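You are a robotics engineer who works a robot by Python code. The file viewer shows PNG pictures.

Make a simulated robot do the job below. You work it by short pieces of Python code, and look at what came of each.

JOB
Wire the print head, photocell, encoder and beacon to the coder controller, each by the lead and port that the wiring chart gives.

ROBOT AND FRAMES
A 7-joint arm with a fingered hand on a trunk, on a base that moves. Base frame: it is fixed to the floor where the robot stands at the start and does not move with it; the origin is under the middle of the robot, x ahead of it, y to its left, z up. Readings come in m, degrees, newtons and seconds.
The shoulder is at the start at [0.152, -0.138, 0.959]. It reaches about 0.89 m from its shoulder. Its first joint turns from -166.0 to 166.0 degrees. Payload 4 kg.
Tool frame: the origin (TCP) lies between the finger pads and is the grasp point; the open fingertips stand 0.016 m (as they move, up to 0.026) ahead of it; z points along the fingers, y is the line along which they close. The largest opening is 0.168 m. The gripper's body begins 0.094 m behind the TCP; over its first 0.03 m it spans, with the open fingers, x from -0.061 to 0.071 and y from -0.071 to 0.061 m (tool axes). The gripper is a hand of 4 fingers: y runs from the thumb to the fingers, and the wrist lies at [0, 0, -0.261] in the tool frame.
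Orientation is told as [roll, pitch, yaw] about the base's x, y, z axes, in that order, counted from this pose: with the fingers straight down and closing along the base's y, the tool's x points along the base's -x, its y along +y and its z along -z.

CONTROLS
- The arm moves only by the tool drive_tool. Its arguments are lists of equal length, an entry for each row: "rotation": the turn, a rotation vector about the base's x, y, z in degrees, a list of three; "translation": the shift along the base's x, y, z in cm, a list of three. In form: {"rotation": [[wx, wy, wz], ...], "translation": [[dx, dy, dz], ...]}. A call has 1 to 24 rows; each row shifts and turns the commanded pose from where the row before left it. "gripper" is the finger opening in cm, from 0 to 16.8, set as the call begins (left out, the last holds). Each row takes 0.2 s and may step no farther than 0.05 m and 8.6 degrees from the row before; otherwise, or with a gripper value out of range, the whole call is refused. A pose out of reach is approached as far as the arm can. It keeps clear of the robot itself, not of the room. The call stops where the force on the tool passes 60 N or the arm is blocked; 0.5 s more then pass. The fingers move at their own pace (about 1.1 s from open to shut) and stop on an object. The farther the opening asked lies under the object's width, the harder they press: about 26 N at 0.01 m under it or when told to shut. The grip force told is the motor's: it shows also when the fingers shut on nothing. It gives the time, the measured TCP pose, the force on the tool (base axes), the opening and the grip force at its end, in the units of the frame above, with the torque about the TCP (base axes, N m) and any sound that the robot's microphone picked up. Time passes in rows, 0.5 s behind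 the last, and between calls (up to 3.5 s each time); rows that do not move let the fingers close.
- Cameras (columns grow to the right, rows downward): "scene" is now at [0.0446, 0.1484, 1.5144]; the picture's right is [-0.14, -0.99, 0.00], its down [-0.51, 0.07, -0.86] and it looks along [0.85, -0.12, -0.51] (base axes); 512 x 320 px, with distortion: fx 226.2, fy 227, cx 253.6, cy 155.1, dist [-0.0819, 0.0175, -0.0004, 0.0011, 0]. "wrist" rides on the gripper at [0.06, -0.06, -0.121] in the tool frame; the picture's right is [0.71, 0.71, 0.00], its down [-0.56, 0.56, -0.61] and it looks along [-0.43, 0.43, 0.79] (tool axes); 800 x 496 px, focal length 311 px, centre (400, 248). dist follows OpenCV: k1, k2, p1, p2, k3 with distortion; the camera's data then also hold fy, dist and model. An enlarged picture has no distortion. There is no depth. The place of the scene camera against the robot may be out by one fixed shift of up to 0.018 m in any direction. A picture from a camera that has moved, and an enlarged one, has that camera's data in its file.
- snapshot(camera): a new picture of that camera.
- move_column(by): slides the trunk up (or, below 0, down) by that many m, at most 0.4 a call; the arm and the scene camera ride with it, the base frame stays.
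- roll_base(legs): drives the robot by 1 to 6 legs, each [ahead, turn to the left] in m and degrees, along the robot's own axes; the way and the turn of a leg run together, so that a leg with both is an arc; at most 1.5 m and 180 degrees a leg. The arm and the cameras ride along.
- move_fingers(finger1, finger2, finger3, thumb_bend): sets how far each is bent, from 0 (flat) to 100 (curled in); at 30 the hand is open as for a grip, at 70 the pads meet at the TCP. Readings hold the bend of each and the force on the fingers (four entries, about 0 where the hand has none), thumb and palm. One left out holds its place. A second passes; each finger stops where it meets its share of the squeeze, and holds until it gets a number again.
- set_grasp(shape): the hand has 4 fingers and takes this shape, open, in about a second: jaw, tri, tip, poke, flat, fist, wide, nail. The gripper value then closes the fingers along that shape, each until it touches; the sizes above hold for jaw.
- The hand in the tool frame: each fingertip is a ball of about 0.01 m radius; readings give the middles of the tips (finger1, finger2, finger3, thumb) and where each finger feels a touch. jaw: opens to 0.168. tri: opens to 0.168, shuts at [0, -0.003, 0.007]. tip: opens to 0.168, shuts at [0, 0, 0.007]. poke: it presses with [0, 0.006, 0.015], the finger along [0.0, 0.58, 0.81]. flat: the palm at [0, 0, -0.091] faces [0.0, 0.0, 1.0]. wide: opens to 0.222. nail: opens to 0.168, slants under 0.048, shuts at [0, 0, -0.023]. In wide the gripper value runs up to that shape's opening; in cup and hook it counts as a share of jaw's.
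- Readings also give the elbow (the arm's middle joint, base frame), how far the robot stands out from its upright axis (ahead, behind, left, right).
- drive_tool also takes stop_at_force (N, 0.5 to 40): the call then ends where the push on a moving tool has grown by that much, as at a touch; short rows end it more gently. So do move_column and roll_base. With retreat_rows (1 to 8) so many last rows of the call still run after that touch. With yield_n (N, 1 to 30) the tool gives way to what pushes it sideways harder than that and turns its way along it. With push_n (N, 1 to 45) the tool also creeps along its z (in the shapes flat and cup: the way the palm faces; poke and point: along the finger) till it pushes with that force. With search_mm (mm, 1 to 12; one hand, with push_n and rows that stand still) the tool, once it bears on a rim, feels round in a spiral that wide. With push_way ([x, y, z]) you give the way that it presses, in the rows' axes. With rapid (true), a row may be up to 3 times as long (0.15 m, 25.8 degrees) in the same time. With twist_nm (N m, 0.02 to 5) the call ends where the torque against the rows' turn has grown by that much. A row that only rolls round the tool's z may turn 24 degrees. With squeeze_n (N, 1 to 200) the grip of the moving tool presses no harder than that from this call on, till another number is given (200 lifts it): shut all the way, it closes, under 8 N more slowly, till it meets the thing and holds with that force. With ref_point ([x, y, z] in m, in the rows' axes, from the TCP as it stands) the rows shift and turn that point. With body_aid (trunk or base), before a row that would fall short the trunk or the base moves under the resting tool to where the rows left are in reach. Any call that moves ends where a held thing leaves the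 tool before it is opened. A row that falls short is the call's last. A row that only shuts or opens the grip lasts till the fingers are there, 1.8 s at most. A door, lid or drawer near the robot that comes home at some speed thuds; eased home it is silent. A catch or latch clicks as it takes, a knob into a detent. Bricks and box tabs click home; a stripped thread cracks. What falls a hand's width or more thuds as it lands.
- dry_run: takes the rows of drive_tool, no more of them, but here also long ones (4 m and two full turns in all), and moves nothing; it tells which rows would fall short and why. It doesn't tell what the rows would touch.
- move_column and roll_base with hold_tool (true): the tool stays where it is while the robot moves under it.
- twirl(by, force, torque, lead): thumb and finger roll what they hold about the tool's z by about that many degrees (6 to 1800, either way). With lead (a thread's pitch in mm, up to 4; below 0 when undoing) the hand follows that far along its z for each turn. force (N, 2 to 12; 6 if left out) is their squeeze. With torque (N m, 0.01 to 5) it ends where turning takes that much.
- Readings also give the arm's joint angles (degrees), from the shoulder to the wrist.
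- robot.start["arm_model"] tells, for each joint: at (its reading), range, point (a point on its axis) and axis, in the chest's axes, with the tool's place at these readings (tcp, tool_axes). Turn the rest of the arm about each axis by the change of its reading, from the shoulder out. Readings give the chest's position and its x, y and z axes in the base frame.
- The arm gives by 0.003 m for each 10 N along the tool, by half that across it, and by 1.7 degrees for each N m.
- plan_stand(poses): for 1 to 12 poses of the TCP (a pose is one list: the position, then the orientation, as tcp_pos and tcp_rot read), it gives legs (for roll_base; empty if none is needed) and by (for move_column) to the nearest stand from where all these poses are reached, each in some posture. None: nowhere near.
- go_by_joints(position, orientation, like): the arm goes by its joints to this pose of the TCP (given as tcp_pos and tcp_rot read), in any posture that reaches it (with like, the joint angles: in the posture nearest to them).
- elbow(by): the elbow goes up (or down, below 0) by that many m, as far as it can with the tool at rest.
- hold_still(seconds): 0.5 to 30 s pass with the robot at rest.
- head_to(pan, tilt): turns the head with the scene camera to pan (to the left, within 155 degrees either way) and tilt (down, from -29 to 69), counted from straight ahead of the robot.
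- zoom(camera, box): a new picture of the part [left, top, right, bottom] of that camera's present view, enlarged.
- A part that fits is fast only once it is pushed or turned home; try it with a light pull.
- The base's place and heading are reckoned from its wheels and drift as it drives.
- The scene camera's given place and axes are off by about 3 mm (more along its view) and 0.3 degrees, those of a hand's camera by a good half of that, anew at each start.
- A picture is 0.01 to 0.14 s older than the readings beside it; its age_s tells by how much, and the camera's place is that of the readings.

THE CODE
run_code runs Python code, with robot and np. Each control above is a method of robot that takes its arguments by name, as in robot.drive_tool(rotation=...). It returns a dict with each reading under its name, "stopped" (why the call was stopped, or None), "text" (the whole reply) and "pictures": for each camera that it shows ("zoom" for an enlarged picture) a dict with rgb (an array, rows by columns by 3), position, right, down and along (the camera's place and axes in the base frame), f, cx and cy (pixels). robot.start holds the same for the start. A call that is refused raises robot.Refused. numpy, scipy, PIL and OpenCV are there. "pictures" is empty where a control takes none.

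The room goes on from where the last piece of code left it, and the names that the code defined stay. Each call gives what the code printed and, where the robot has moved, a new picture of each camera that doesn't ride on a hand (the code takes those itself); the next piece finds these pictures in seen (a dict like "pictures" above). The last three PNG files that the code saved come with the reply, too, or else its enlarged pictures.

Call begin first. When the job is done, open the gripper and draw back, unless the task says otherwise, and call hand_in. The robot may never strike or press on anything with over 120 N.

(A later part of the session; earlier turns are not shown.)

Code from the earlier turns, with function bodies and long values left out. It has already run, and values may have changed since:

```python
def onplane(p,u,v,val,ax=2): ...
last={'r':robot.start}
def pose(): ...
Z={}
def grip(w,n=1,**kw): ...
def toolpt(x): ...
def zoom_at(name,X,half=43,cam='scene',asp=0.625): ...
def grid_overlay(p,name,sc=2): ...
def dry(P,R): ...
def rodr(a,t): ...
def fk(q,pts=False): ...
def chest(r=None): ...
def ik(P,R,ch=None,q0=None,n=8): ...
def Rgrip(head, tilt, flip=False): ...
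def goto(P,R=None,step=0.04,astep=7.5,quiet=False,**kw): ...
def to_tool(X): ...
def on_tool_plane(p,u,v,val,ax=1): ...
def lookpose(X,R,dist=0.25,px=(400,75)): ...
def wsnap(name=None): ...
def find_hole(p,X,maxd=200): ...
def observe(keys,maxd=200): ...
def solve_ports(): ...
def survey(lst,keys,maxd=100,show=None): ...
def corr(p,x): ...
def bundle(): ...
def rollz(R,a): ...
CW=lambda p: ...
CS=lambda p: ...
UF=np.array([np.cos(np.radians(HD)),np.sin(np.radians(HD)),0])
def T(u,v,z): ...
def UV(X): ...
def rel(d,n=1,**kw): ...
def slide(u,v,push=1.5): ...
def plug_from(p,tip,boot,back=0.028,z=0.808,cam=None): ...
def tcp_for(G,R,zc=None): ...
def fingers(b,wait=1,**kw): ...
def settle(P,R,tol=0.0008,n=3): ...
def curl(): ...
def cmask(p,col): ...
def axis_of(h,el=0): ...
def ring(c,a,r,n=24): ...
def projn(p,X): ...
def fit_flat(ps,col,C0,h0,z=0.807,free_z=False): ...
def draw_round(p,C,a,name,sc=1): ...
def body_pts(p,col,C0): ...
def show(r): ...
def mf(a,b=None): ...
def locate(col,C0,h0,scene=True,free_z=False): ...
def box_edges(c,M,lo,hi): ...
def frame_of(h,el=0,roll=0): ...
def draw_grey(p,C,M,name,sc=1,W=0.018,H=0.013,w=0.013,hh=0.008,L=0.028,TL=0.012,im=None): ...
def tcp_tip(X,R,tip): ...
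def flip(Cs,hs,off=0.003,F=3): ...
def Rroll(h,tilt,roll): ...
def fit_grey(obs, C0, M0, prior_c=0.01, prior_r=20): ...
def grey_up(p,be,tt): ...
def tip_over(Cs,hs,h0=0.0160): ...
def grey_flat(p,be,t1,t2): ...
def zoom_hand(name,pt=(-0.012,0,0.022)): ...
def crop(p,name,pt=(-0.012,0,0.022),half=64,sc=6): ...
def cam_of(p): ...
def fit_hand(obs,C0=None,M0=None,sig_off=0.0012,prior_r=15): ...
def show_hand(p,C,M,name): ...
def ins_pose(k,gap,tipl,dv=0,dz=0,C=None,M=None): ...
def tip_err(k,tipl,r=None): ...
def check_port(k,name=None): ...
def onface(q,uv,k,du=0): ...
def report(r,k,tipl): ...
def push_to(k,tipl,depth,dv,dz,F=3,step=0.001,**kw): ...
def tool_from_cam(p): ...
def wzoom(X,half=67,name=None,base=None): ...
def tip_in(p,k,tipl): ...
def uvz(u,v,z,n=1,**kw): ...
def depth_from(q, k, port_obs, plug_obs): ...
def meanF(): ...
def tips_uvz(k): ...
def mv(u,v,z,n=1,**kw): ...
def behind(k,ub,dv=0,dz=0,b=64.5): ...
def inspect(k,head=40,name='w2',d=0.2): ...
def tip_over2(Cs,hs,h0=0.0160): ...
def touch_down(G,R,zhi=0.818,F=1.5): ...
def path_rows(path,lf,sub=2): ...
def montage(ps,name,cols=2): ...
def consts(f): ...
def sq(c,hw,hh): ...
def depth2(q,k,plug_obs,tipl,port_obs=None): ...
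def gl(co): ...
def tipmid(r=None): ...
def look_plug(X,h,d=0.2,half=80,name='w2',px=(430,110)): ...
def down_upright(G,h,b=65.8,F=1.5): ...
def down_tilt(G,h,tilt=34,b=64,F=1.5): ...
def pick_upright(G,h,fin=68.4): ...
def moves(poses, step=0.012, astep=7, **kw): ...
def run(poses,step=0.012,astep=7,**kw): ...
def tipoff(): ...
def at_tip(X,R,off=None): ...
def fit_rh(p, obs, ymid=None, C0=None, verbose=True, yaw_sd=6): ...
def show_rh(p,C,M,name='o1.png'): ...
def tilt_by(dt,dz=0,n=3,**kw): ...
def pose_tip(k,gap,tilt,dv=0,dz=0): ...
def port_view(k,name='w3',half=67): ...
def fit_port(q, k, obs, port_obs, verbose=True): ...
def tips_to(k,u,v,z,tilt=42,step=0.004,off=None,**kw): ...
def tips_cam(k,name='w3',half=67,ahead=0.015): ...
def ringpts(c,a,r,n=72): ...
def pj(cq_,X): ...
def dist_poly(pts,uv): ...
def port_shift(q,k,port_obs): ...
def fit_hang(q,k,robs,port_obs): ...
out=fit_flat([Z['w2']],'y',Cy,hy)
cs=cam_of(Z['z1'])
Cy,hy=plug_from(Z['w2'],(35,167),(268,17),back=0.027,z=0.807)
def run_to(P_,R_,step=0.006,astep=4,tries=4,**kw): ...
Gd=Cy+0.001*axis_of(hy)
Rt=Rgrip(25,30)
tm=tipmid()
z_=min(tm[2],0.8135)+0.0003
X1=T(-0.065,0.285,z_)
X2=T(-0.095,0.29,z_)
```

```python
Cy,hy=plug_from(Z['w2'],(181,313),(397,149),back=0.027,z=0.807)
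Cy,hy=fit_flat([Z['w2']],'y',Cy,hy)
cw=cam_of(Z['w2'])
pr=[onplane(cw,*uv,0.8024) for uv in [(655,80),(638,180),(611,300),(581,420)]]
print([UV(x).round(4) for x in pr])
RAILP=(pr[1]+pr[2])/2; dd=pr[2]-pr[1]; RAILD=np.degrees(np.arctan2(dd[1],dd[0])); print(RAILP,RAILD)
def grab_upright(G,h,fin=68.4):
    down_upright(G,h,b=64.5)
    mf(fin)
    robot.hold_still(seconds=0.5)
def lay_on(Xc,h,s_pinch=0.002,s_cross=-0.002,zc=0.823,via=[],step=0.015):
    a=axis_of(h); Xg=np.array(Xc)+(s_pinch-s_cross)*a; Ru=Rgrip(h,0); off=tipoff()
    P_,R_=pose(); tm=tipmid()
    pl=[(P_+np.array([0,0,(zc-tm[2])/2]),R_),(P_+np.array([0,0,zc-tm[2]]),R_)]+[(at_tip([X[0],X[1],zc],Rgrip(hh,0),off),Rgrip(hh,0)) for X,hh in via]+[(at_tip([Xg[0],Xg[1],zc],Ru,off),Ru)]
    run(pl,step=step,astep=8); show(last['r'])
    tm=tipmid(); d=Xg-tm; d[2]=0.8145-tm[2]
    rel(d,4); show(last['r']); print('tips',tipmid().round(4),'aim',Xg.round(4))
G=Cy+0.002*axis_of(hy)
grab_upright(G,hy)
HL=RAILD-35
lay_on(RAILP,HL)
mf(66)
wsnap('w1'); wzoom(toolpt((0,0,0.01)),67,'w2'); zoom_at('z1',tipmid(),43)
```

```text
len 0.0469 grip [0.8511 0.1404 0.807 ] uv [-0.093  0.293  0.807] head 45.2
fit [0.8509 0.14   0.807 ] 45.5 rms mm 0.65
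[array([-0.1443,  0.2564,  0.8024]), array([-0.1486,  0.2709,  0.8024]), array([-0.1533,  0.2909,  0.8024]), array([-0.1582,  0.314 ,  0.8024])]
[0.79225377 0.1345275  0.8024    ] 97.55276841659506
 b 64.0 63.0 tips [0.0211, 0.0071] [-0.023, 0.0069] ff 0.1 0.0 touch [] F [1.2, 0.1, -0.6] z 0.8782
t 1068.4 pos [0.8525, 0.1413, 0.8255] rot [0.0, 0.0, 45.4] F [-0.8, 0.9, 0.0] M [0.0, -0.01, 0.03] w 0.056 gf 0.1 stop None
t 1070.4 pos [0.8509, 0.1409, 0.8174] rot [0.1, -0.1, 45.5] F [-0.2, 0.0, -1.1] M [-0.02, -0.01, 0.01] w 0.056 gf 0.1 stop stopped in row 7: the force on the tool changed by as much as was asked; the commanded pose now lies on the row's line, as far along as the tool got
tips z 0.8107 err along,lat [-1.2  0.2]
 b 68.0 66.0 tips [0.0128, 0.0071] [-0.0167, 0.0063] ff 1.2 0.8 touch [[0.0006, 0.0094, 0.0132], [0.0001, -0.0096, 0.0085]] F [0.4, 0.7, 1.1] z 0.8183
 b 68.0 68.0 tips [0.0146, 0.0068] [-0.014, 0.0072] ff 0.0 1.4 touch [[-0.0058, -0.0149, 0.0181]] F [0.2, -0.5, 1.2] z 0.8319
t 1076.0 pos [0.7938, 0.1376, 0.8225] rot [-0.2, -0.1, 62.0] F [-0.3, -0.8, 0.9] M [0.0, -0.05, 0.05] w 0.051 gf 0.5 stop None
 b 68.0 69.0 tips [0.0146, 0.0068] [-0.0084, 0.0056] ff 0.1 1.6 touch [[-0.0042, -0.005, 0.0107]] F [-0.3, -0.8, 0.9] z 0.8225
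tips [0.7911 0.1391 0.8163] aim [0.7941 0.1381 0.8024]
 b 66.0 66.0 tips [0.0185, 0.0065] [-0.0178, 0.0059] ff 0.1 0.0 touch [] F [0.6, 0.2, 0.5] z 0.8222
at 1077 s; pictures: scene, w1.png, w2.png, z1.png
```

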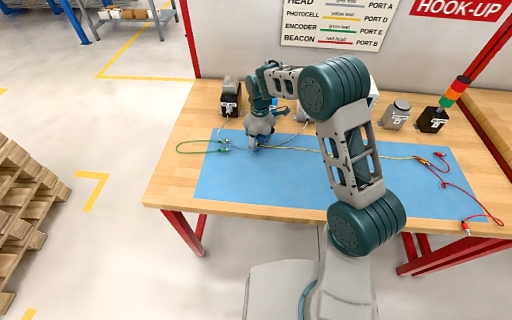

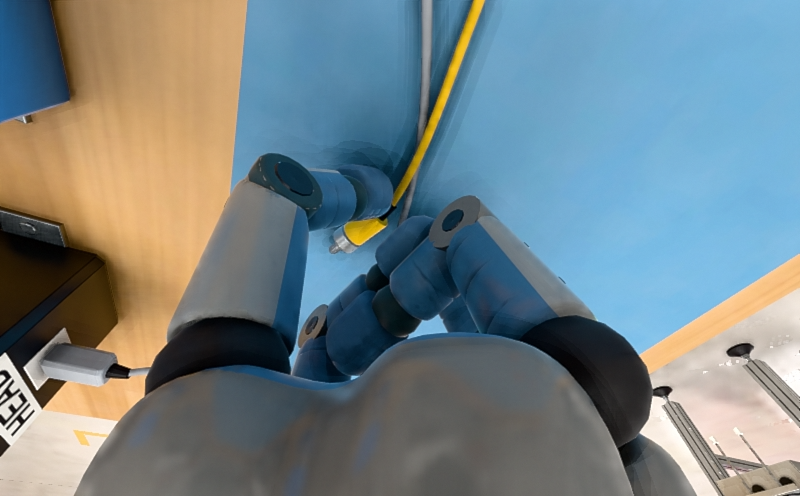

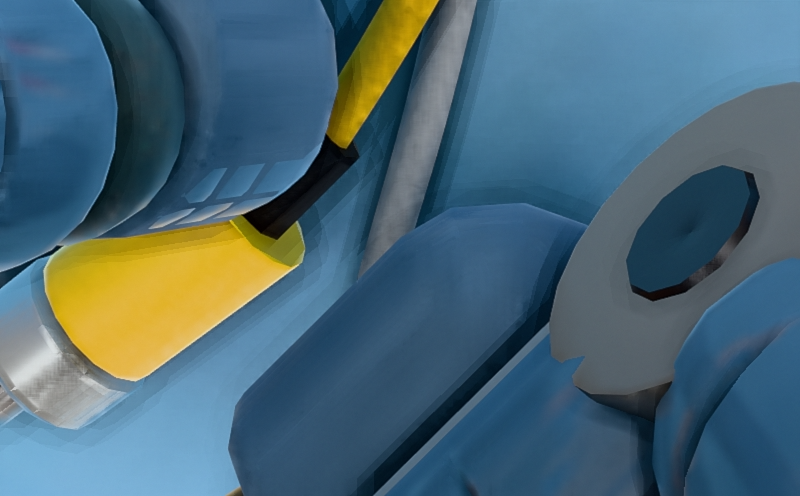

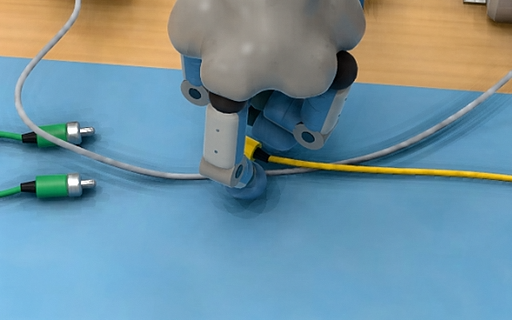

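```python
rel([0,0,0.025],3)
mf(64.5)
look_plug(np.array([0.805,0.15,0.807]),50,0.19,half=100)
Cy,hy=fit_flat([Z['w2']],'y',np.array([0.805,0.15,0.807]),50)
draw_round(Z['w2'],Cy,axis_of(hy),'o1.png')
```

```text
t 1078.2 pos [0.7961, 0.1369, 0.847] rot [-0.1, -0.1, 62.1] F [0.8, 0.4, 0.6] M [0.0, 0.0, -0.02] w 0.0545 gf 0.1 stop None
 b 64.0 64.0 tips [0.0219, 0.0067] [-0.0217, 0.0082] ff 0.0 0.1 touch [] F [0.6, -0.8, -0.3] z 0.8467
fit [0.8094 0.1527 0.807 ] 56.6 rms mm 0.65
at 1081 s; pictures: scene, w1.png, w2.png, o1.png
```

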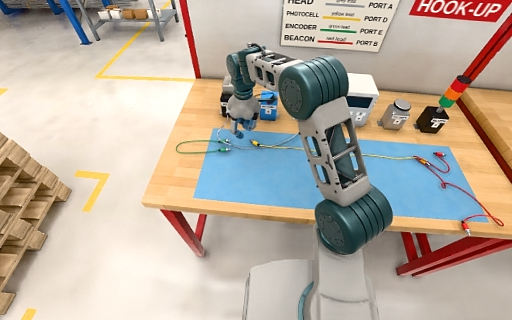

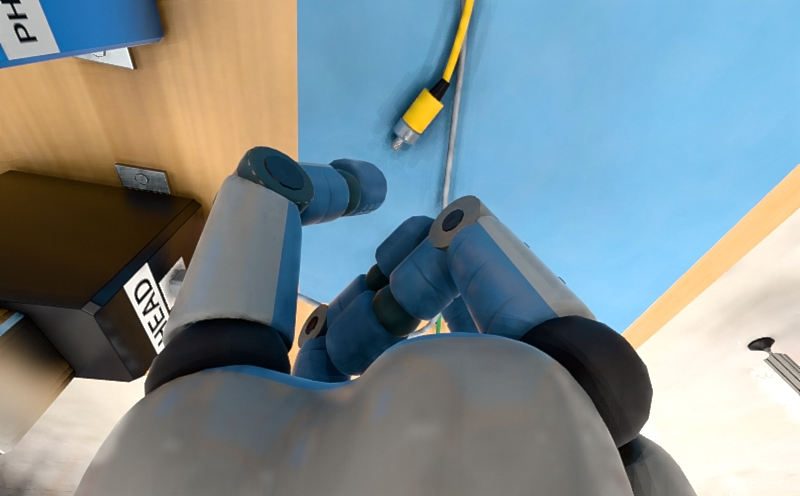

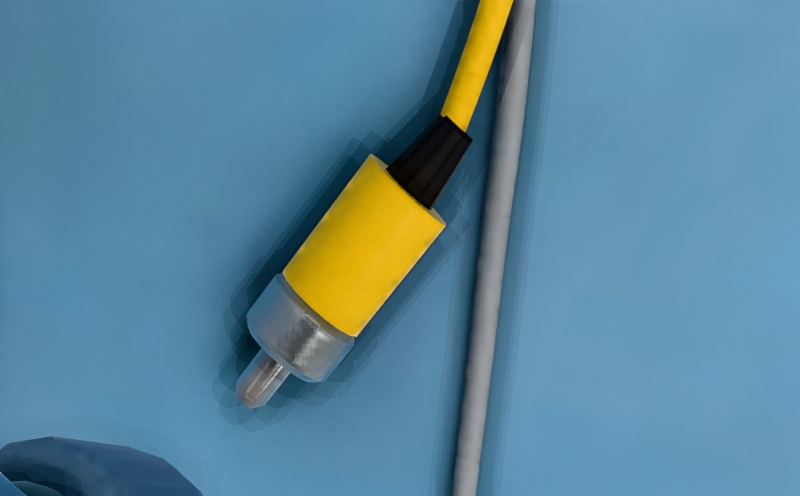

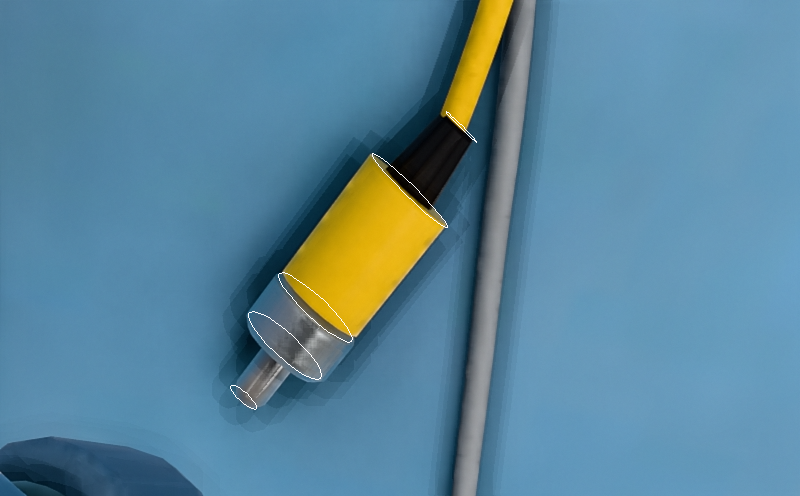

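```python
G=Cy+0.003*axis_of(hy); Ru=Rgrip(hy,0)
run([(tcp_for(G,Ru,0.835),Ru),(tcp_for(G,Ru,0.824),Ru)],step=0.012,astep=6)
tm=tipmid(); d=G-tm; d[2]=0.8155-tm[2]; rel(d,3)
mf(66.6)
lat=frame_of(hy)[:,1]
run_to(pose()[0]-0.013*lat,Ru,step=0.004)
run_to(pose()[0]+0.002*lat,Ru,step=0.004)
def close_flat(fin=68.6,pre=67.4):
    rel([0,0,-0.007],8,stop_at_force=2.0)
    rel([0,0,-0.0012],1)
    print('tips',tipmid().round(4))
    mf(pre); mf(fin); robot.hold_still(seconds=0.5)
    rel([0,0,0.005],3); show(last['r'])
    ff=last['r']['finger forces']; return min(ff[1],ff[4])>1.8
ok=close_flat()
print(ok,tipmid())
wsnap('w1'); wzoom(toolpt((0,0,0.01)),67,'w2')
```

```text
t 1083.2 pos [0.8122, 0.1535, 0.8223] rot [-0.3, 0.0, 56.2] F [-0.3, -0.4, -0.2] M [0.0, -0.04, 0.03] w 0.0556 gf 0.1 stop None
 b 66.0 66.0 tips [0.0175, 0.0065] [-0.0181, 0.0063] ff 0.0 0.0 touch [] F [0.0, -0.2, -0.7] z 0.8224
t 1087.9 pos [0.82, 0.1485, 0.8192] rot [0.1, 0.1, 56.2] F [0.9, -0.9, 2.1] M [-0.03, -0.05, 0.02] w 0.0552 gf 1.2 stop stopped in row 7: the force on the tool changed by as much as was asked; the commanded pose now lies on the row's line, as far along as the tool got
t 1088.7 pos [0.8194, 0.1482, 0.8176] rot [0.2, 0.1, 56.2] F [0.9, 0.1, 4.5] M [-0.05, -0.04, -0.03] w 0.0539 gf 2.0 stop None
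tips [0.8195 0.1481 0.8115]
 b 68.0 65.0 tips [0.0151, 0.0064] [-0.0189, 0.0063] ff 0.6 2.9 touch [[-0.001, 0.016, 0.0178], [-0.0007, -0.0192, 0.0169]] F [-0.6, -0.1, 3.2] z 0.8176
 b 69.0 67.0 tips [0.0119, 0.0066] [-0.0162, 0.0082] ff 2.2 8.4 touch [[0.0005, 0.0047, 0.0086], [0.0, -0.0156, 0.0151]] F [1.5, -0.7, 6.3] z 0.8172
t 1093.6 pos [0.8192, 0.1492, 0.8227] rot [0.2, 0.2, 56.3] F [0.7, -0.2, -0.7] M [0.05, -0.02, -0.04] w 0.054 gf 0.7 stop None
 b 68.0 66.0 tips [0.012, 0.0062] [-0.0172, 0.0067] ff 0.4 0.5 touch [[0.0002, 0.0053, 0.0076], [-0.0013, -0.0088, 0.0079]] F [0.7, -0.2, -0.7] z 0.8227
False [0.82135957 0.14779275 0.81624083]
at 1094 s; pictures: scene, w1.png, w2.png
```

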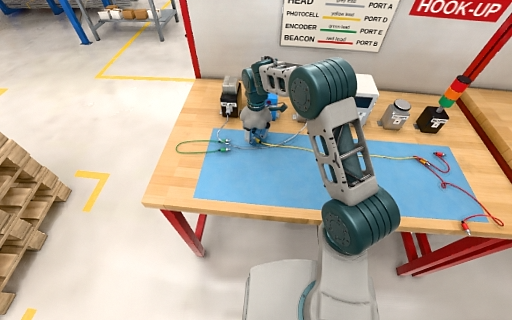

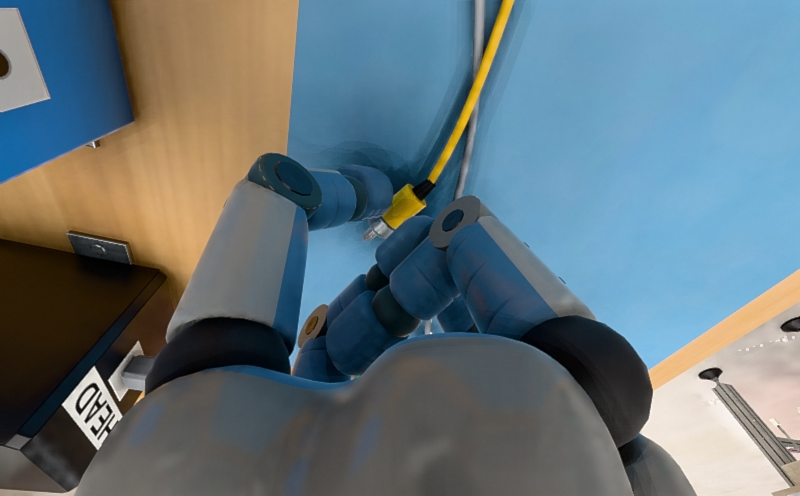

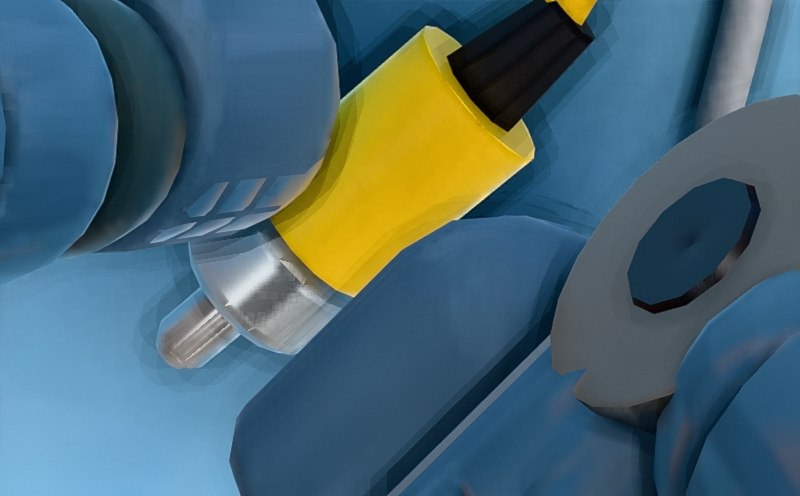

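```python
cw=cam_of(Z['w2']); print([onplane(cw,*uv,0.8024).round(4) for uv in [(745,10),(725,100)]])
C_,M_=fit_rh(Z['w2'],[((184,340),0.0245),((572,14),-0.020)],yaw_sd=3)
s_p=(tipoff()-C_)@M_[:,0]
lay_on(RAILP,HL,s_pinch=s_p,s_cross=-0.002,zc=0.8215,step=0.008)
mf(66.2)
wsnap('w1'); wzoom(toolpt((0,0,0.01)),67,'w2'); zoom_at('z1',tipmid(),43)
```

```text
[array([0.7926, 0.1296, 0.8024]), array([0.7915, 0.1382, 0.8024])]
res [ 0.3  0.1 -0.1  0.1 -0.6 -0.8  0.8] C [ 0.0047 -0.0028  0.0102] rel pitch -4.3 yaw -2.3 pinch at 5.0 mm, tips above axis 3.4 mm
STOP stopped in row 6: the held thing left the tool; the commanded pose is now the me
 b 68.0 68.0 tips [0.0123, 0.007] [-0.0138, 0.006] ff 0.0 0.0 touch [] F [0.4, -0.1, 0.2] z 0.829
t 1097.0 pos [0.796, 0.1425, 0.8207] rot [-0.1, 0.0, 60.6] F [0.0, -0.3, 2.1] M [-0.01, 0.01, 0.01] w 0.0545 gf 0.3 stop None
 b 68.0 68.0 tips [0.014, 0.0075] [-0.0144, 0.0068] ff 0.4 0.9 touch [[0.0001, 0.0047, 0.0098], [0.0001, -0.0064, 0.0106]] F [0.0, -0.3, 2.1] z 0.8207
tips [0.7962 0.1424 0.8136] aim [0.7955 0.1407 0.8024]
 b 66.0 66.0 tips [0.0182, 0.0068] [-0.0184, 0.0074] ff 0.0 0.0 touch [] F [-0.7, 0.0, 0.6] z 0.8204
at 1101 s; pictures: scene, w1.png, w2.png, z1.png
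```

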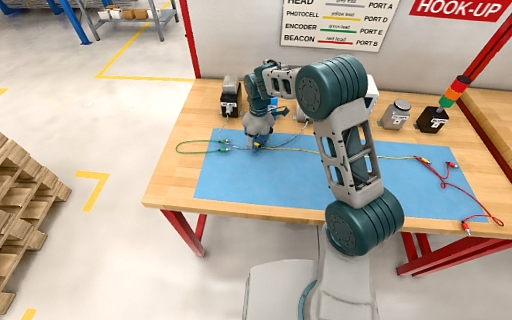

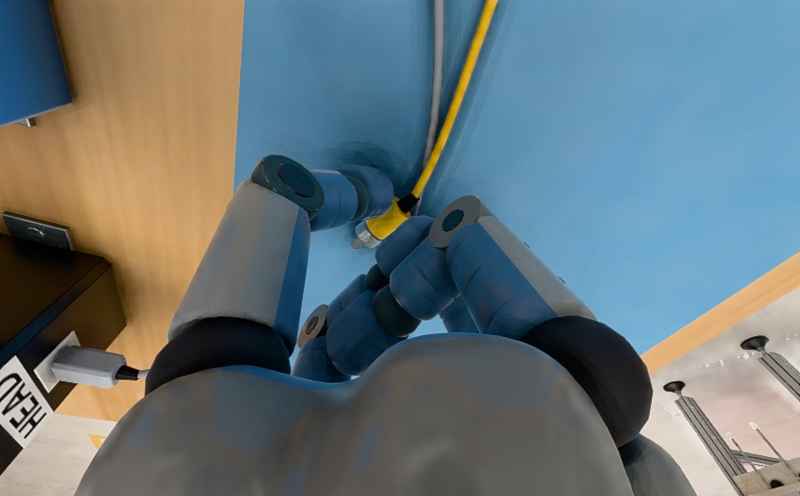

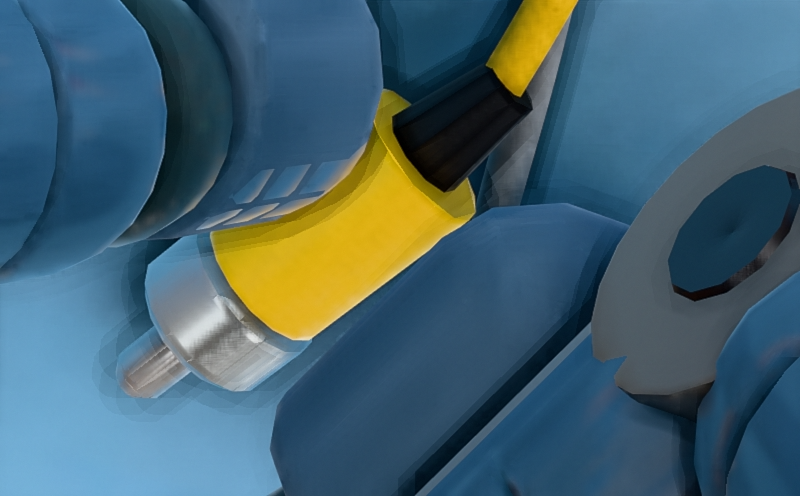

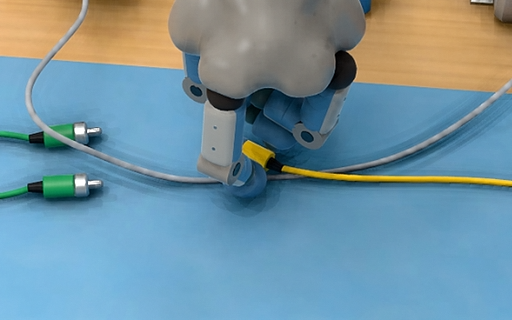

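```python
P_,R_=pose()
run_to(P_+np.array([0.018,-0.004,0.001]),R_,step=0.004)
run_to(P_+np.array([0.016,-0.003,0.001]),R_,step=0.004)
mf(64.5)
rel([0,0,0.025],3)
look_plug(np.array([0.81,0.14,0.807]),50,0.19,half=100)
Cy,hy=fit_flat([Z['w2']],'y',np.array([0.815,0.14,0.807]),50)
draw_round(Z['w2'],Cy,axis_of(hy),'o1.png')
```

```text
b 64.0 64.0 tips [0.0218, 0.0068] [-0.022, 0.0068] ff 0.1 0.1 touch [] F [-0.1, 0.1, 0.6] z 0.8217
t 1107.0 pos [0.8119, 0.1384, 0.8453] rot [0.0, 0.0, 60.6] F [0.4, -0.3, 0.9] M [-0.01, 0.02, 0.04] w 0.056 gf 0.0 stop None
fit [0.8117 0.1424 0.807 ] 45.8 rms mm 0.59
at 1109 s; pictures: scene, w1.png, w2.png, o1.png
```

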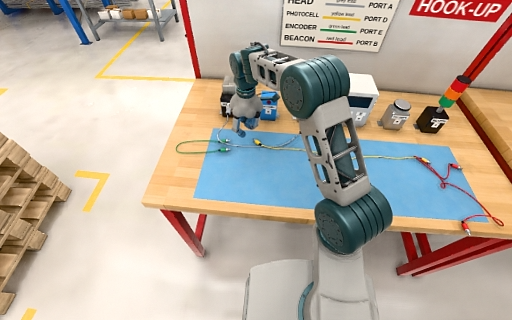

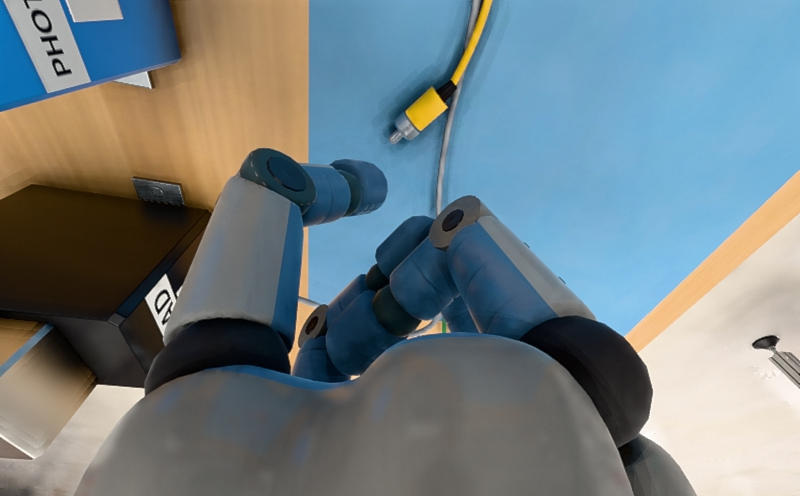

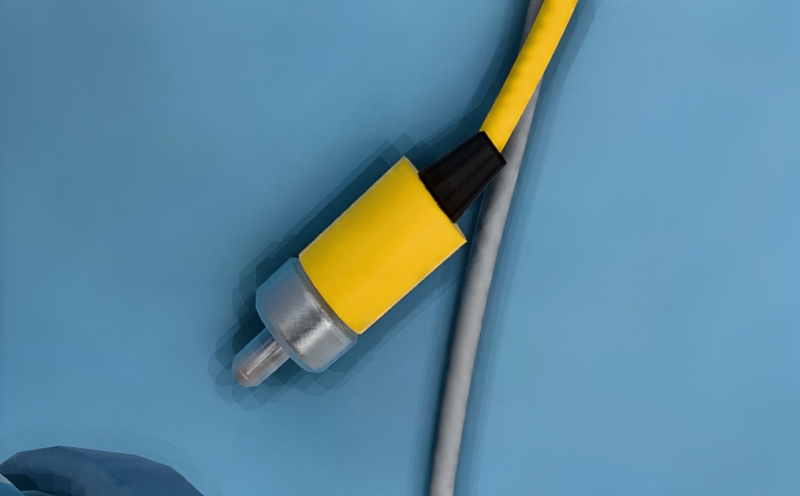

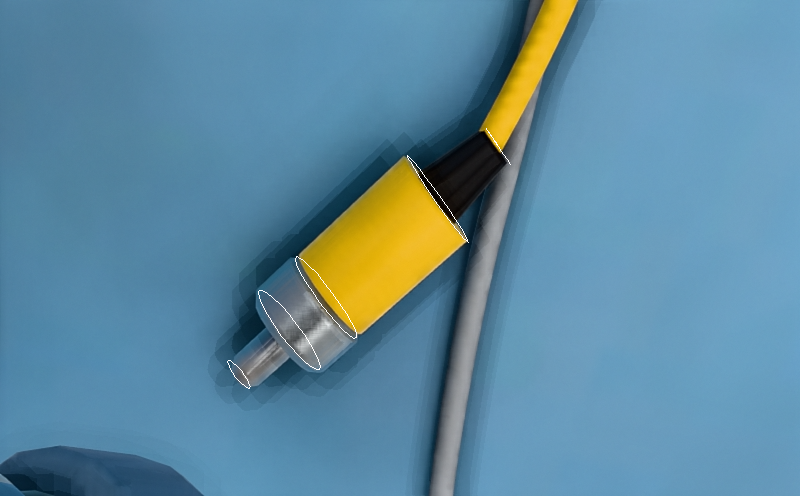

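```python
cw=cam_of(Z['w2'])
pr=[onplane(cw,*uv,0.8024) for uv in [(517,140),(480,260),(457,380),(441,490)]]
print([x.round(4) for x in pr])
G=Cy+0.005*axis_of(hy); Ru=Rgrip(25,0)
mf(63)
run([(tcp_for(G,Ru,0.835),Ru),(tcp_for(G,Ru,0.824),Ru)],step=0.012,astep=6)
tm=tipmid(); d=G-tm; d[2]=0.8145-tm[2]; rel(d,3)
mf(66.4)
Ru=Rgrip(8,0)
run_to(tcp_for(G+0.002*UF,Ru,0.8135),Ru,step=0.004)
def close_flat(fin=69.0,pre=67.4):
    rel([0,0,-0.006],6,stop_at_force=1.2)
    print('tips',tipmid().round(4))
    mf(pre); mf(fin); robot.hold_still(seconds=0.5)
    rel([0,0,0.005],3); show(last['r'])
    ff=last['r']['finger forces']; return min(ff[1],ff[4])>1.8
ok=close_flat()
print(ok,tipmid())
wsnap('w1'); wzoom(toolpt((0,0,0.01)),80,'w2')
```

```text
[array([0.7946, 0.1279, 0.8024]), array([0.7967, 0.1438, 0.8024]), array([0.7969, 0.1614, 0.8024]), array([0.7963, 0.1795, 0.8024])]
 b 63.0 63.0 tips [0.0241, 0.0071] [-0.0243, 0.007] ff 0.0 0.1 touch [] F [-0.3, -0.6, 0.1] z 0.8686
t 1112.1 pos [0.8151, 0.1461, 0.821] rot [0.1, 0.1, 25.3] F [-0.1, -0.5, 0.4] M [0.03, -0.02, 0.0] w 0.0567 gf 0.0 stop None
 b 66.0 66.0 tips [0.0177, 0.0067] [-0.0182, 0.0071] ff 0.1 0.0 touch [] F [-0.3, 0.6, 0.5] z 0.8213
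t 1115.8 pos [0.82, 0.1453, 0.819] rot [-0.3, 0.1, 7.7] F [-0.4, -0.6, -0.7] M [-0.01, 0.04, 0.01] w 0.0543 gf 0.1 stop stopped in row 3: the force on the tool changed by as much as was asked; the commanded pose now lies on the row's line, as far along as the tool got
tips [0.8201 0.1452 0.8129]
 b 68.0 66.0 tips [0.0141, 0.0063] [-0.0176, 0.0068] ff 0.3 0.4 touch [[-0.0026, 0.0061, 0.0091], [0.0023, -0.0105, 0.0106]] F [0.0, 0.8, 0.6] z 0.8189
 b 66.0 69.0 tips [0.0166, 0.0093] [-0.0104, 0.0065] ff 9.9 5.2 touch [[-0.0001, 0.0142, 0.0145], [-0.0002, -0.0041, 0.0099]] F [-0.2, -1.4, 5.2] z 0.8209
t 1120.2 pos [0.8178, 0.1453, 0.8248] rot [-0.2, 0.2, 7.8] F [-0.5, 0.2, 0.6] M [0.0, 0.05, 0.01] w 0.0555 gf 0.3 stop None
 b 69.0 68.0 tips [0.0112, 0.0076] [-0.0157, 0.008] ff 0.5 0.5 touch [[-0.0004, 0.0043, 0.0117], [0.0009, -0.0087, 0.0127]] F [-0.5, 0.2, 0.6] z 0.8248
False [0.81788396 0.14301302 0.81700865]
at 1120 s; pictures: scene, w1.png, w2.png
```

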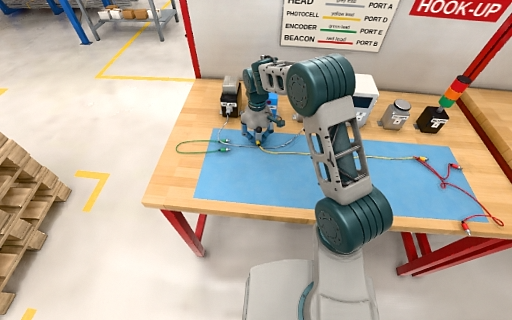

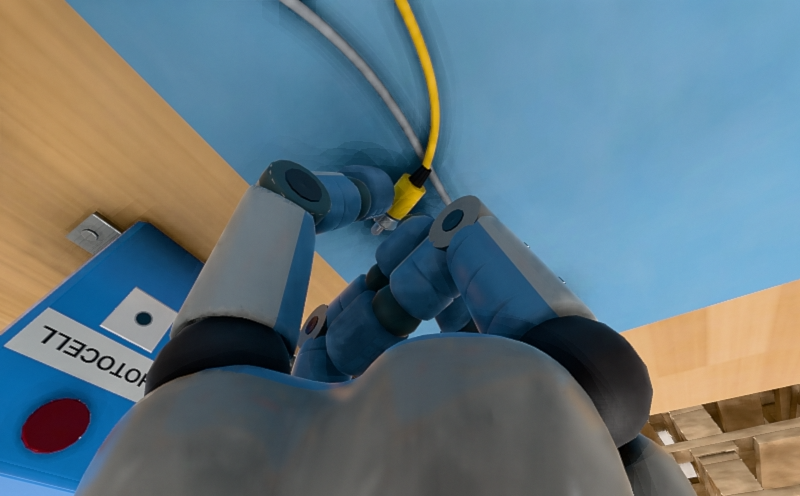

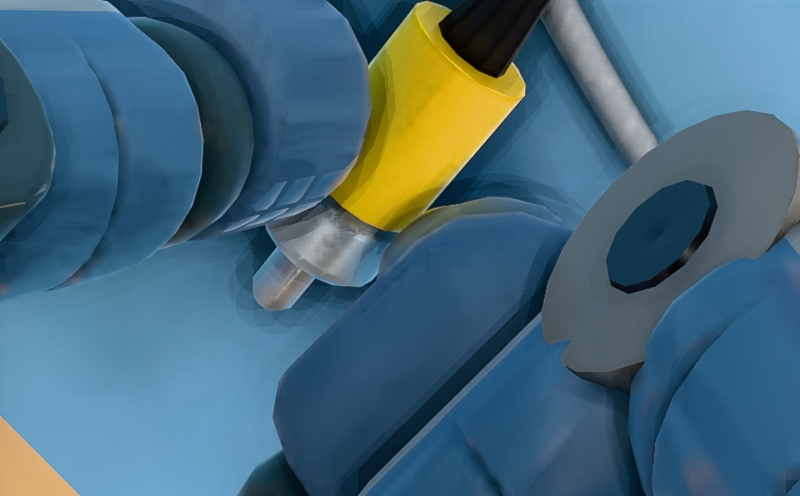

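```python
mf(65.3)
Cy,hy=plug_from(Z['w2'],(265,305),(520,-20),back=0.027,z=0.807)
Cy,hy=fit_flat([Z['w2']],'y',Cy,hy)
G=Cy+0.004*axis_of(hy)
tm=tipmid(); d=G-tm; d[2]=0.8145-tm[2]; rel(d,3)
def to_mat(F=3.0):
    rel([0,0,-0.008],8,stop_at_force=F)
    if tipmid()[2]>0.8118: rel([0,0,-0.004],4,stop_at_force=F)
    print('tips',tipmid().round(4))
def close_flat(fin=68.6,pre=(66.4,67.4)):
    to_mat()
    for b in pre: mf(b)
    mf(fin); robot.hold_still(seconds=0.5)
    rel([0,0,0.005],3); show(last['r'])
    ff=last['r']['finger forces']; return min(ff[1],ff[4])>1.8
ok=close_flat()
print(ok,tipmid())
wsnap('w1'); wzoom(toolpt((0,0,0.01)),80,'w2')
```

```text
b 65.0 64.0 tips [0.0201, 0.006] [-0.0209, 0.0059] ff 0.0 0.1 touch [] F [-0.6, 0.4, 0.3] z 0.8245
len 0.0468 grip [0.8136 0.141  0.807 ] uv [-0.13   0.289  0.807] head 18.3
fit [0.8118 0.1415 0.807 ] 23.3 rms mm 1.19
t 1122.2 pos [0.8171, 0.1453, 0.8181] rot [-0.2, 0.2, 7.8] F [-0.2, -0.6, -0.4] M [0.01, 0.02, 0.02] w 0.0552 gf 0.0 stop None
t 1123.8 pos [0.8172, 0.1443, 0.8182] rot [-0.2, 0.2, 7.8] F [0.4, -1.1, 1.9] M [0.05, 0.04, -0.01] w 0.0552 gf 0.9 stop stopped in row 6: the force on the tool changed by as much as was asked; the commanded pose now lies on the row's line, as far along as the tool got
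tips [0.8172 0.145  0.8113]
 b 66.0 66.0 tips [0.0197, 0.0067] [-0.0168, 0.007] ff 0.2 0.8 touch [[-0.002, -0.0173, 0.0176]] F [-0.5, 0.1, 2.1] z 0.8177
 b 67.0 67.0 tips [0.017, 0.0068] [-0.0148, 0.0062] ff 1.3 0.7 touch [[-0.0035, 0.0134, 0.0142], [0.0025, -0.0068, 0.0086]] F [-0.2, -1.3, 0.8] z 0.8176
 b 67.0 67.0 tips [0.0149, 0.0084] [-0.012, 0.0044] ff 6.5 4.2 touch [[-0.002, 0.0111, 0.0136], [0.0009, -0.0064, 0.0077]] F [-0.2, -0.3, 2.0] z 0.8194
t 1130.3 pos [0.8163, 0.1444, 0.8219] rot [-0.2, 0.2, 7.8] F [-1.0, 0.4, 1.4] M [-0.04, -0.03, -0.03] w 0.0554 gf 1.1 stop None
 b 68.0 69.0 tips [0.0126, 0.0067] [-0.015, 0.0092] ff 0.8 1.5 touch [[-0.0011, 0.0063, 0.0101], [0.0012, -0.006, 0.0109]] F [-1.0, 0.4, 1.4] z 0.8219
False [0.81579516 0.14309164 0.81395655]
at 1132 s; pictures: scene, w1.png, w2.png
```

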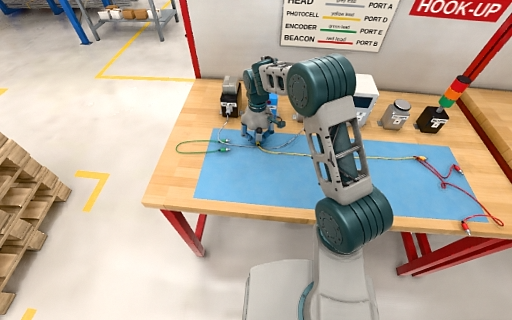

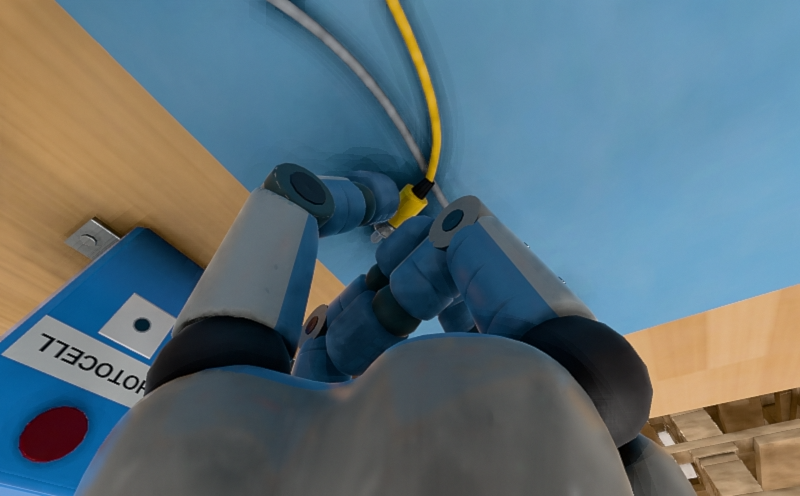

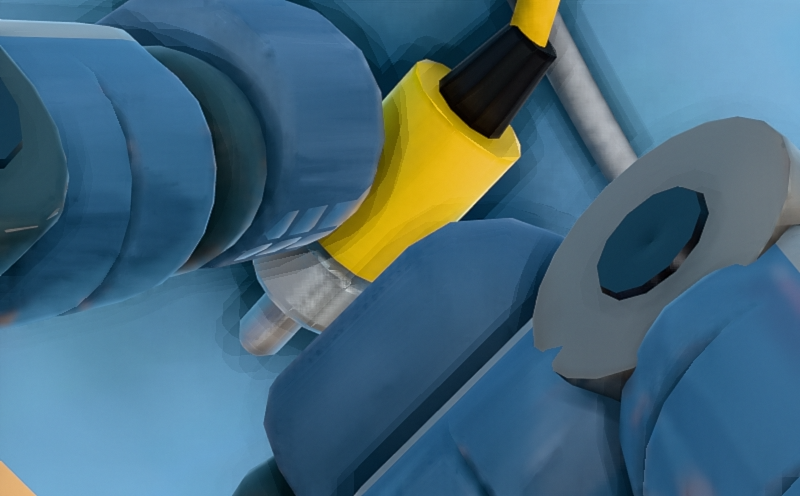

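```python
mf(64.5)
rel([0,0,0.03],3)
goto(T(-0.17,0.30,0.93),Rgrip(20,0),step=0.02,quiet=True)
r=robot.set_grasp(shape='tip'); last['r']=r
grip(2.8,2)
print(last['r']['fingertips'],last['r']['bend'])
look_plug(Cy,20,0.2,half=100)
print(UV(pose()[0]))
Cy,hy=fit_flat([Z['w2']],'y',Cy,hy)
draw_round(Z['w2'],Cy,axis_of(hy),'o1.png')
```

```text
 b 65.0 64.0 tips [0.0207, 0.0064] [-0.0225, 0.0058] ff 0.0 0.1 touch [] F [-0.4, 0.3, 0.7] z 0.8215
t 1138.2 pos [0.8174, 0.144, 0.851] rot [-0.2, 0.2, 7.8] F [-0.4, 0.1, 0.2] M [-0.02, 0.0, -0.02] w 0.0556 gf 0.1 stop None
[[0.1229, -0.0001, -0.0119], [0.0, 0.0204, 0.0052], [-0.1226, -0.0002, -0.0119], [0.0, -0.0211, 0.0058]] [6.0, 66.0, 6.0, 64.0]
[-0.10158462  0.31794006  0.8791    ]
fit [0.8149 0.1433 0.807 ] 21.7 rms mm 0.64
at 1146 s; pictures: scene, w1.png, w2.png, o1.png
```

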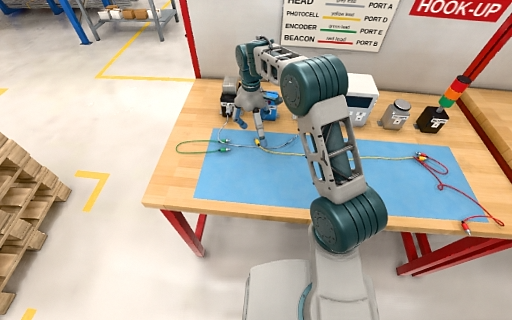

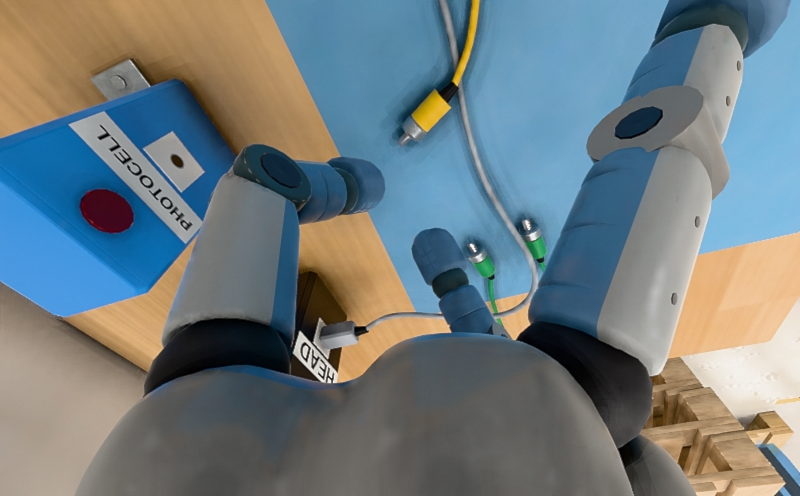

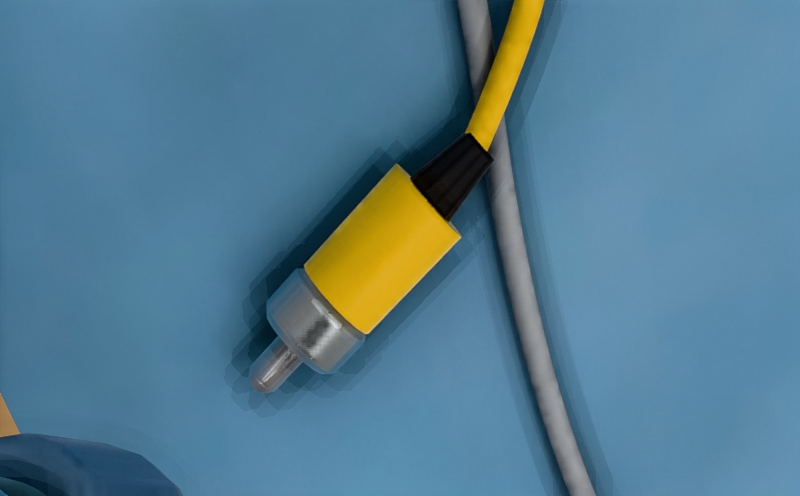

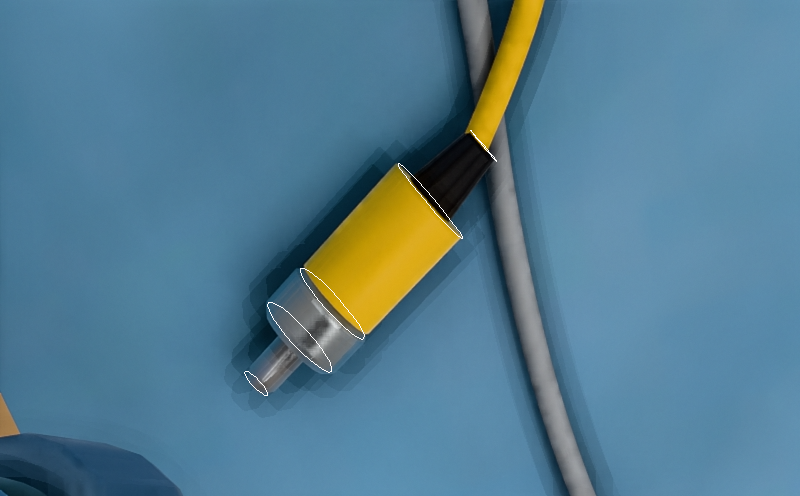

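```python
print(last['r']['force'])
cw=cam_of(Z['w2'])
pr=[onplane(cw,*uv,0.8024) for uv in [(503,200),(515,265),(528,320),(555,420)]]
print([x.round(4) for x in pr])
def tip_pick(G,h,sq=7,lift=0.008):
    Ru=Rgrip(h,0)
    run([(tcp_for(G,Ru,0.835),Ru),(tcp_for(G,Ru,0.824),Ru)],step=0.012,astep=6)
    tm=tipmid(); d=G-tm; d[2]=0.8155-tm[2]; rel(d,3)
    rel([0,0,-0.009],8,stop_at_force=2.5)
    tm=tipmid(); print('tips',tm.round(4),'err',(frame_of(h).T@(tm-G))[:2].round(4)*1000)
    r=robot.drive_tool(rotation=[[0,0,0]]*4,translation=[[0,0,0]]*4,gripper=0,squeeze_n=sq,push_n=2.5); last['r']=r; show(r); print(tipmid())
    rel([0,0,lift],3); show(last['r'])
    ff=last['r']['finger forces']; return min(ff[1],ff[4])>1.5
G=Cy+0.004*axis_of(hy)
ok=tip_pick(G,hy)
wsnap('w1'); wzoom(toolpt((0,0,0.01)),80,'w2')
```

```text
[-0.3, -0.1, 0.1]
[array([0.7957, 0.1452, 0.8024]), array([0.7968, 0.1549, 0.8024]), array([0.7975, 0.1637, 0.8024]), array([0.7982, 0.1812, 0.8024])]
t 1148.9 pos [0.8188, 0.1461, 0.8201] rot [0.0, 0.0, 21.7] F [1.0, 0.3, -0.8] M [-0.01, 0.02, 0.01] w 0.0286 gf 0.0 stop None
t 1150.5 pos [0.8196, 0.1486, 0.8175] rot [0.0, 0.0, 21.7] F [-1.8, 0.4, 1.0] M [0.01, -0.01, -0.03] w 0.0287 gf 0.1 stop stopped in row 5: the force on the tool changed by as much as was asked; the commanded pose now lies on the row's line, as far along as the tool got
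tips [0.8202 0.1481 0.8111] err [2.7 2.5]
 b 68.0 67.0 tips [0.0143, 0.0072] [-0.0139, 0.006] ff 4.7 4.1 touch [[-0.001, 0.0076, 0.0096], [-0.0004, -0.007, 0.0079]] F [-0.4, 0.8, 1.6] z 0.8173
[0.81991896 0.1475228  0.8107    ]
t 1153.3 pos [0.8193, 0.1462, 0.8266] rot [0.0, 0.0, 21.7] F [-0.4, 0.2, -0.1] M [0.0, 0.03, 0.03] w 0.0101 gf 3.1 stop None
 b 68.0 67.0 tips [0.0143, 0.0072] [-0.0139, 0.006] ff 3.3 3.4 touch [[-0.0008, 0.0068, 0.0094], [-0.0007, -0.0069, 0.0085]] F [-0.4, 0.2, -0.1] z 0.8266
at 1153 s; pictures: scene, w1.png, w2.png
```

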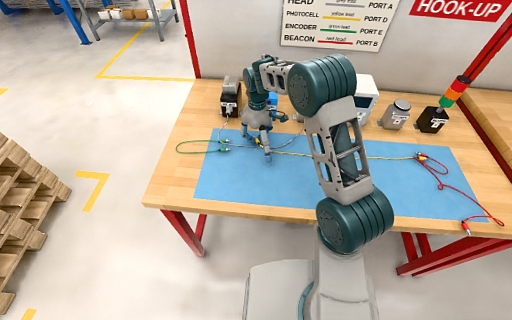

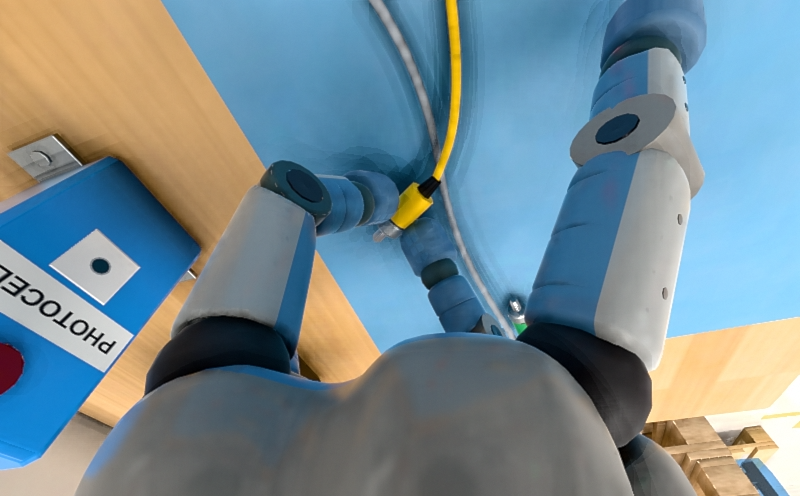

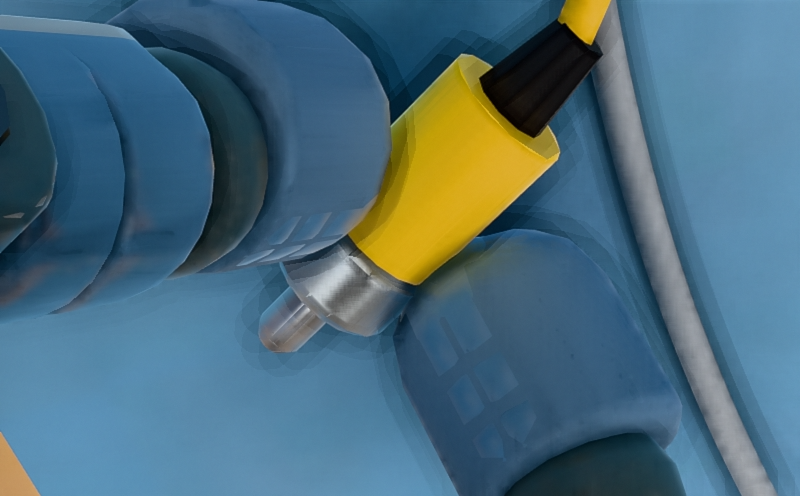

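```python
C_,M_=fit_rh(Z['w2'],[((284,328),0.0245),((578,38),-0.020)],yaw_sd=3)
s_p=(tipoff()-C_)@M_[:,0]
def tip_lay(Xc,h,s_p,s_cross=-0.0055,zc=0.821,via=[],step=0.012,open_w=2.0):
    a=axis_of(h); Xg=np.array(Xc)+(s_p-s_cross)*a; Ru=Rgrip(h,0); off=tipoff()
    pl=[(at_tip([X[0],X[1],zc],Rgrip(hh,0),off),Rgrip(hh,0)) for X,hh in via]+[(at_tip([Xg[0],Xg[1],zc],Ru,off),Ru)]
    run(pl,step=step,astep=8); show(last['r'])
    ff=last['r']['finger forces']
    if min(ff[1],ff[4])<1: print('LOST'); return False
    tm=tipmid(); d=Xg-tm; d[2]=0.8128-tm[2]
    rel(d,4); show(last['r']); print('tips',tipmid().round(4),'aim',Xg.round(4))
    grip(open_w,3); show(last['r'])
    return True
tip_lay([0.7976,0.166,0.8],-2,s_p)
wsnap('w1'); wzoom(toolpt((0,0,0.01)),80,'w2'); zoom_at('z1',tipmid(),43)
```

```text
res [-0.2  0.1  0.2  0.  -0.1  1.2  1. ] C [ 0.007  -0.0003  0.0109] rel pitch -1.8 yaw 3.6 pinch at 7.3 mm, tips above axis 4.0 mm
 b 68.0 68.0 tips [0.0142, 0.0065] [-0.0139, 0.006] ff 5.5 5.5 touch [[-0.0006, 0.0069, 0.009], [-0.0013, -0.0066, 0.0091]] F [-0.3, -0.9, 0.7] z 0.8255
t 1156.0 pos [0.8111, 0.1654, 0.8231] rot [0.1, -0.4, -1.6] F [0.3, 2.3, 4.9] M [0.01, -0.04, -0.01] w 0.0085 gf 4.7 stop None
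 b 71.0 68.0 tips [0.0091, 0.0043] [-0.011, 0.0046] ff 4.8 3.6 touch [[-0.0039, 0.0065, 0.0133], [0.0007, -0.0052, 0.0112]] F [0.3, 2.3, 4.9] z 0.8231
tips [0.8109 0.1645 0.8186] aim [0.8104 0.1656 0.8   ]
 b 66.0 66.0 tips [0.0198, 0.0072] [-0.0198, 0.0064] ff 0.1 0.0 touch [] F [-1.1, 0.2, 0.5] z 0.8247
at 1159 s; pictures: scene, w1.png, w2.png, z1.png
```

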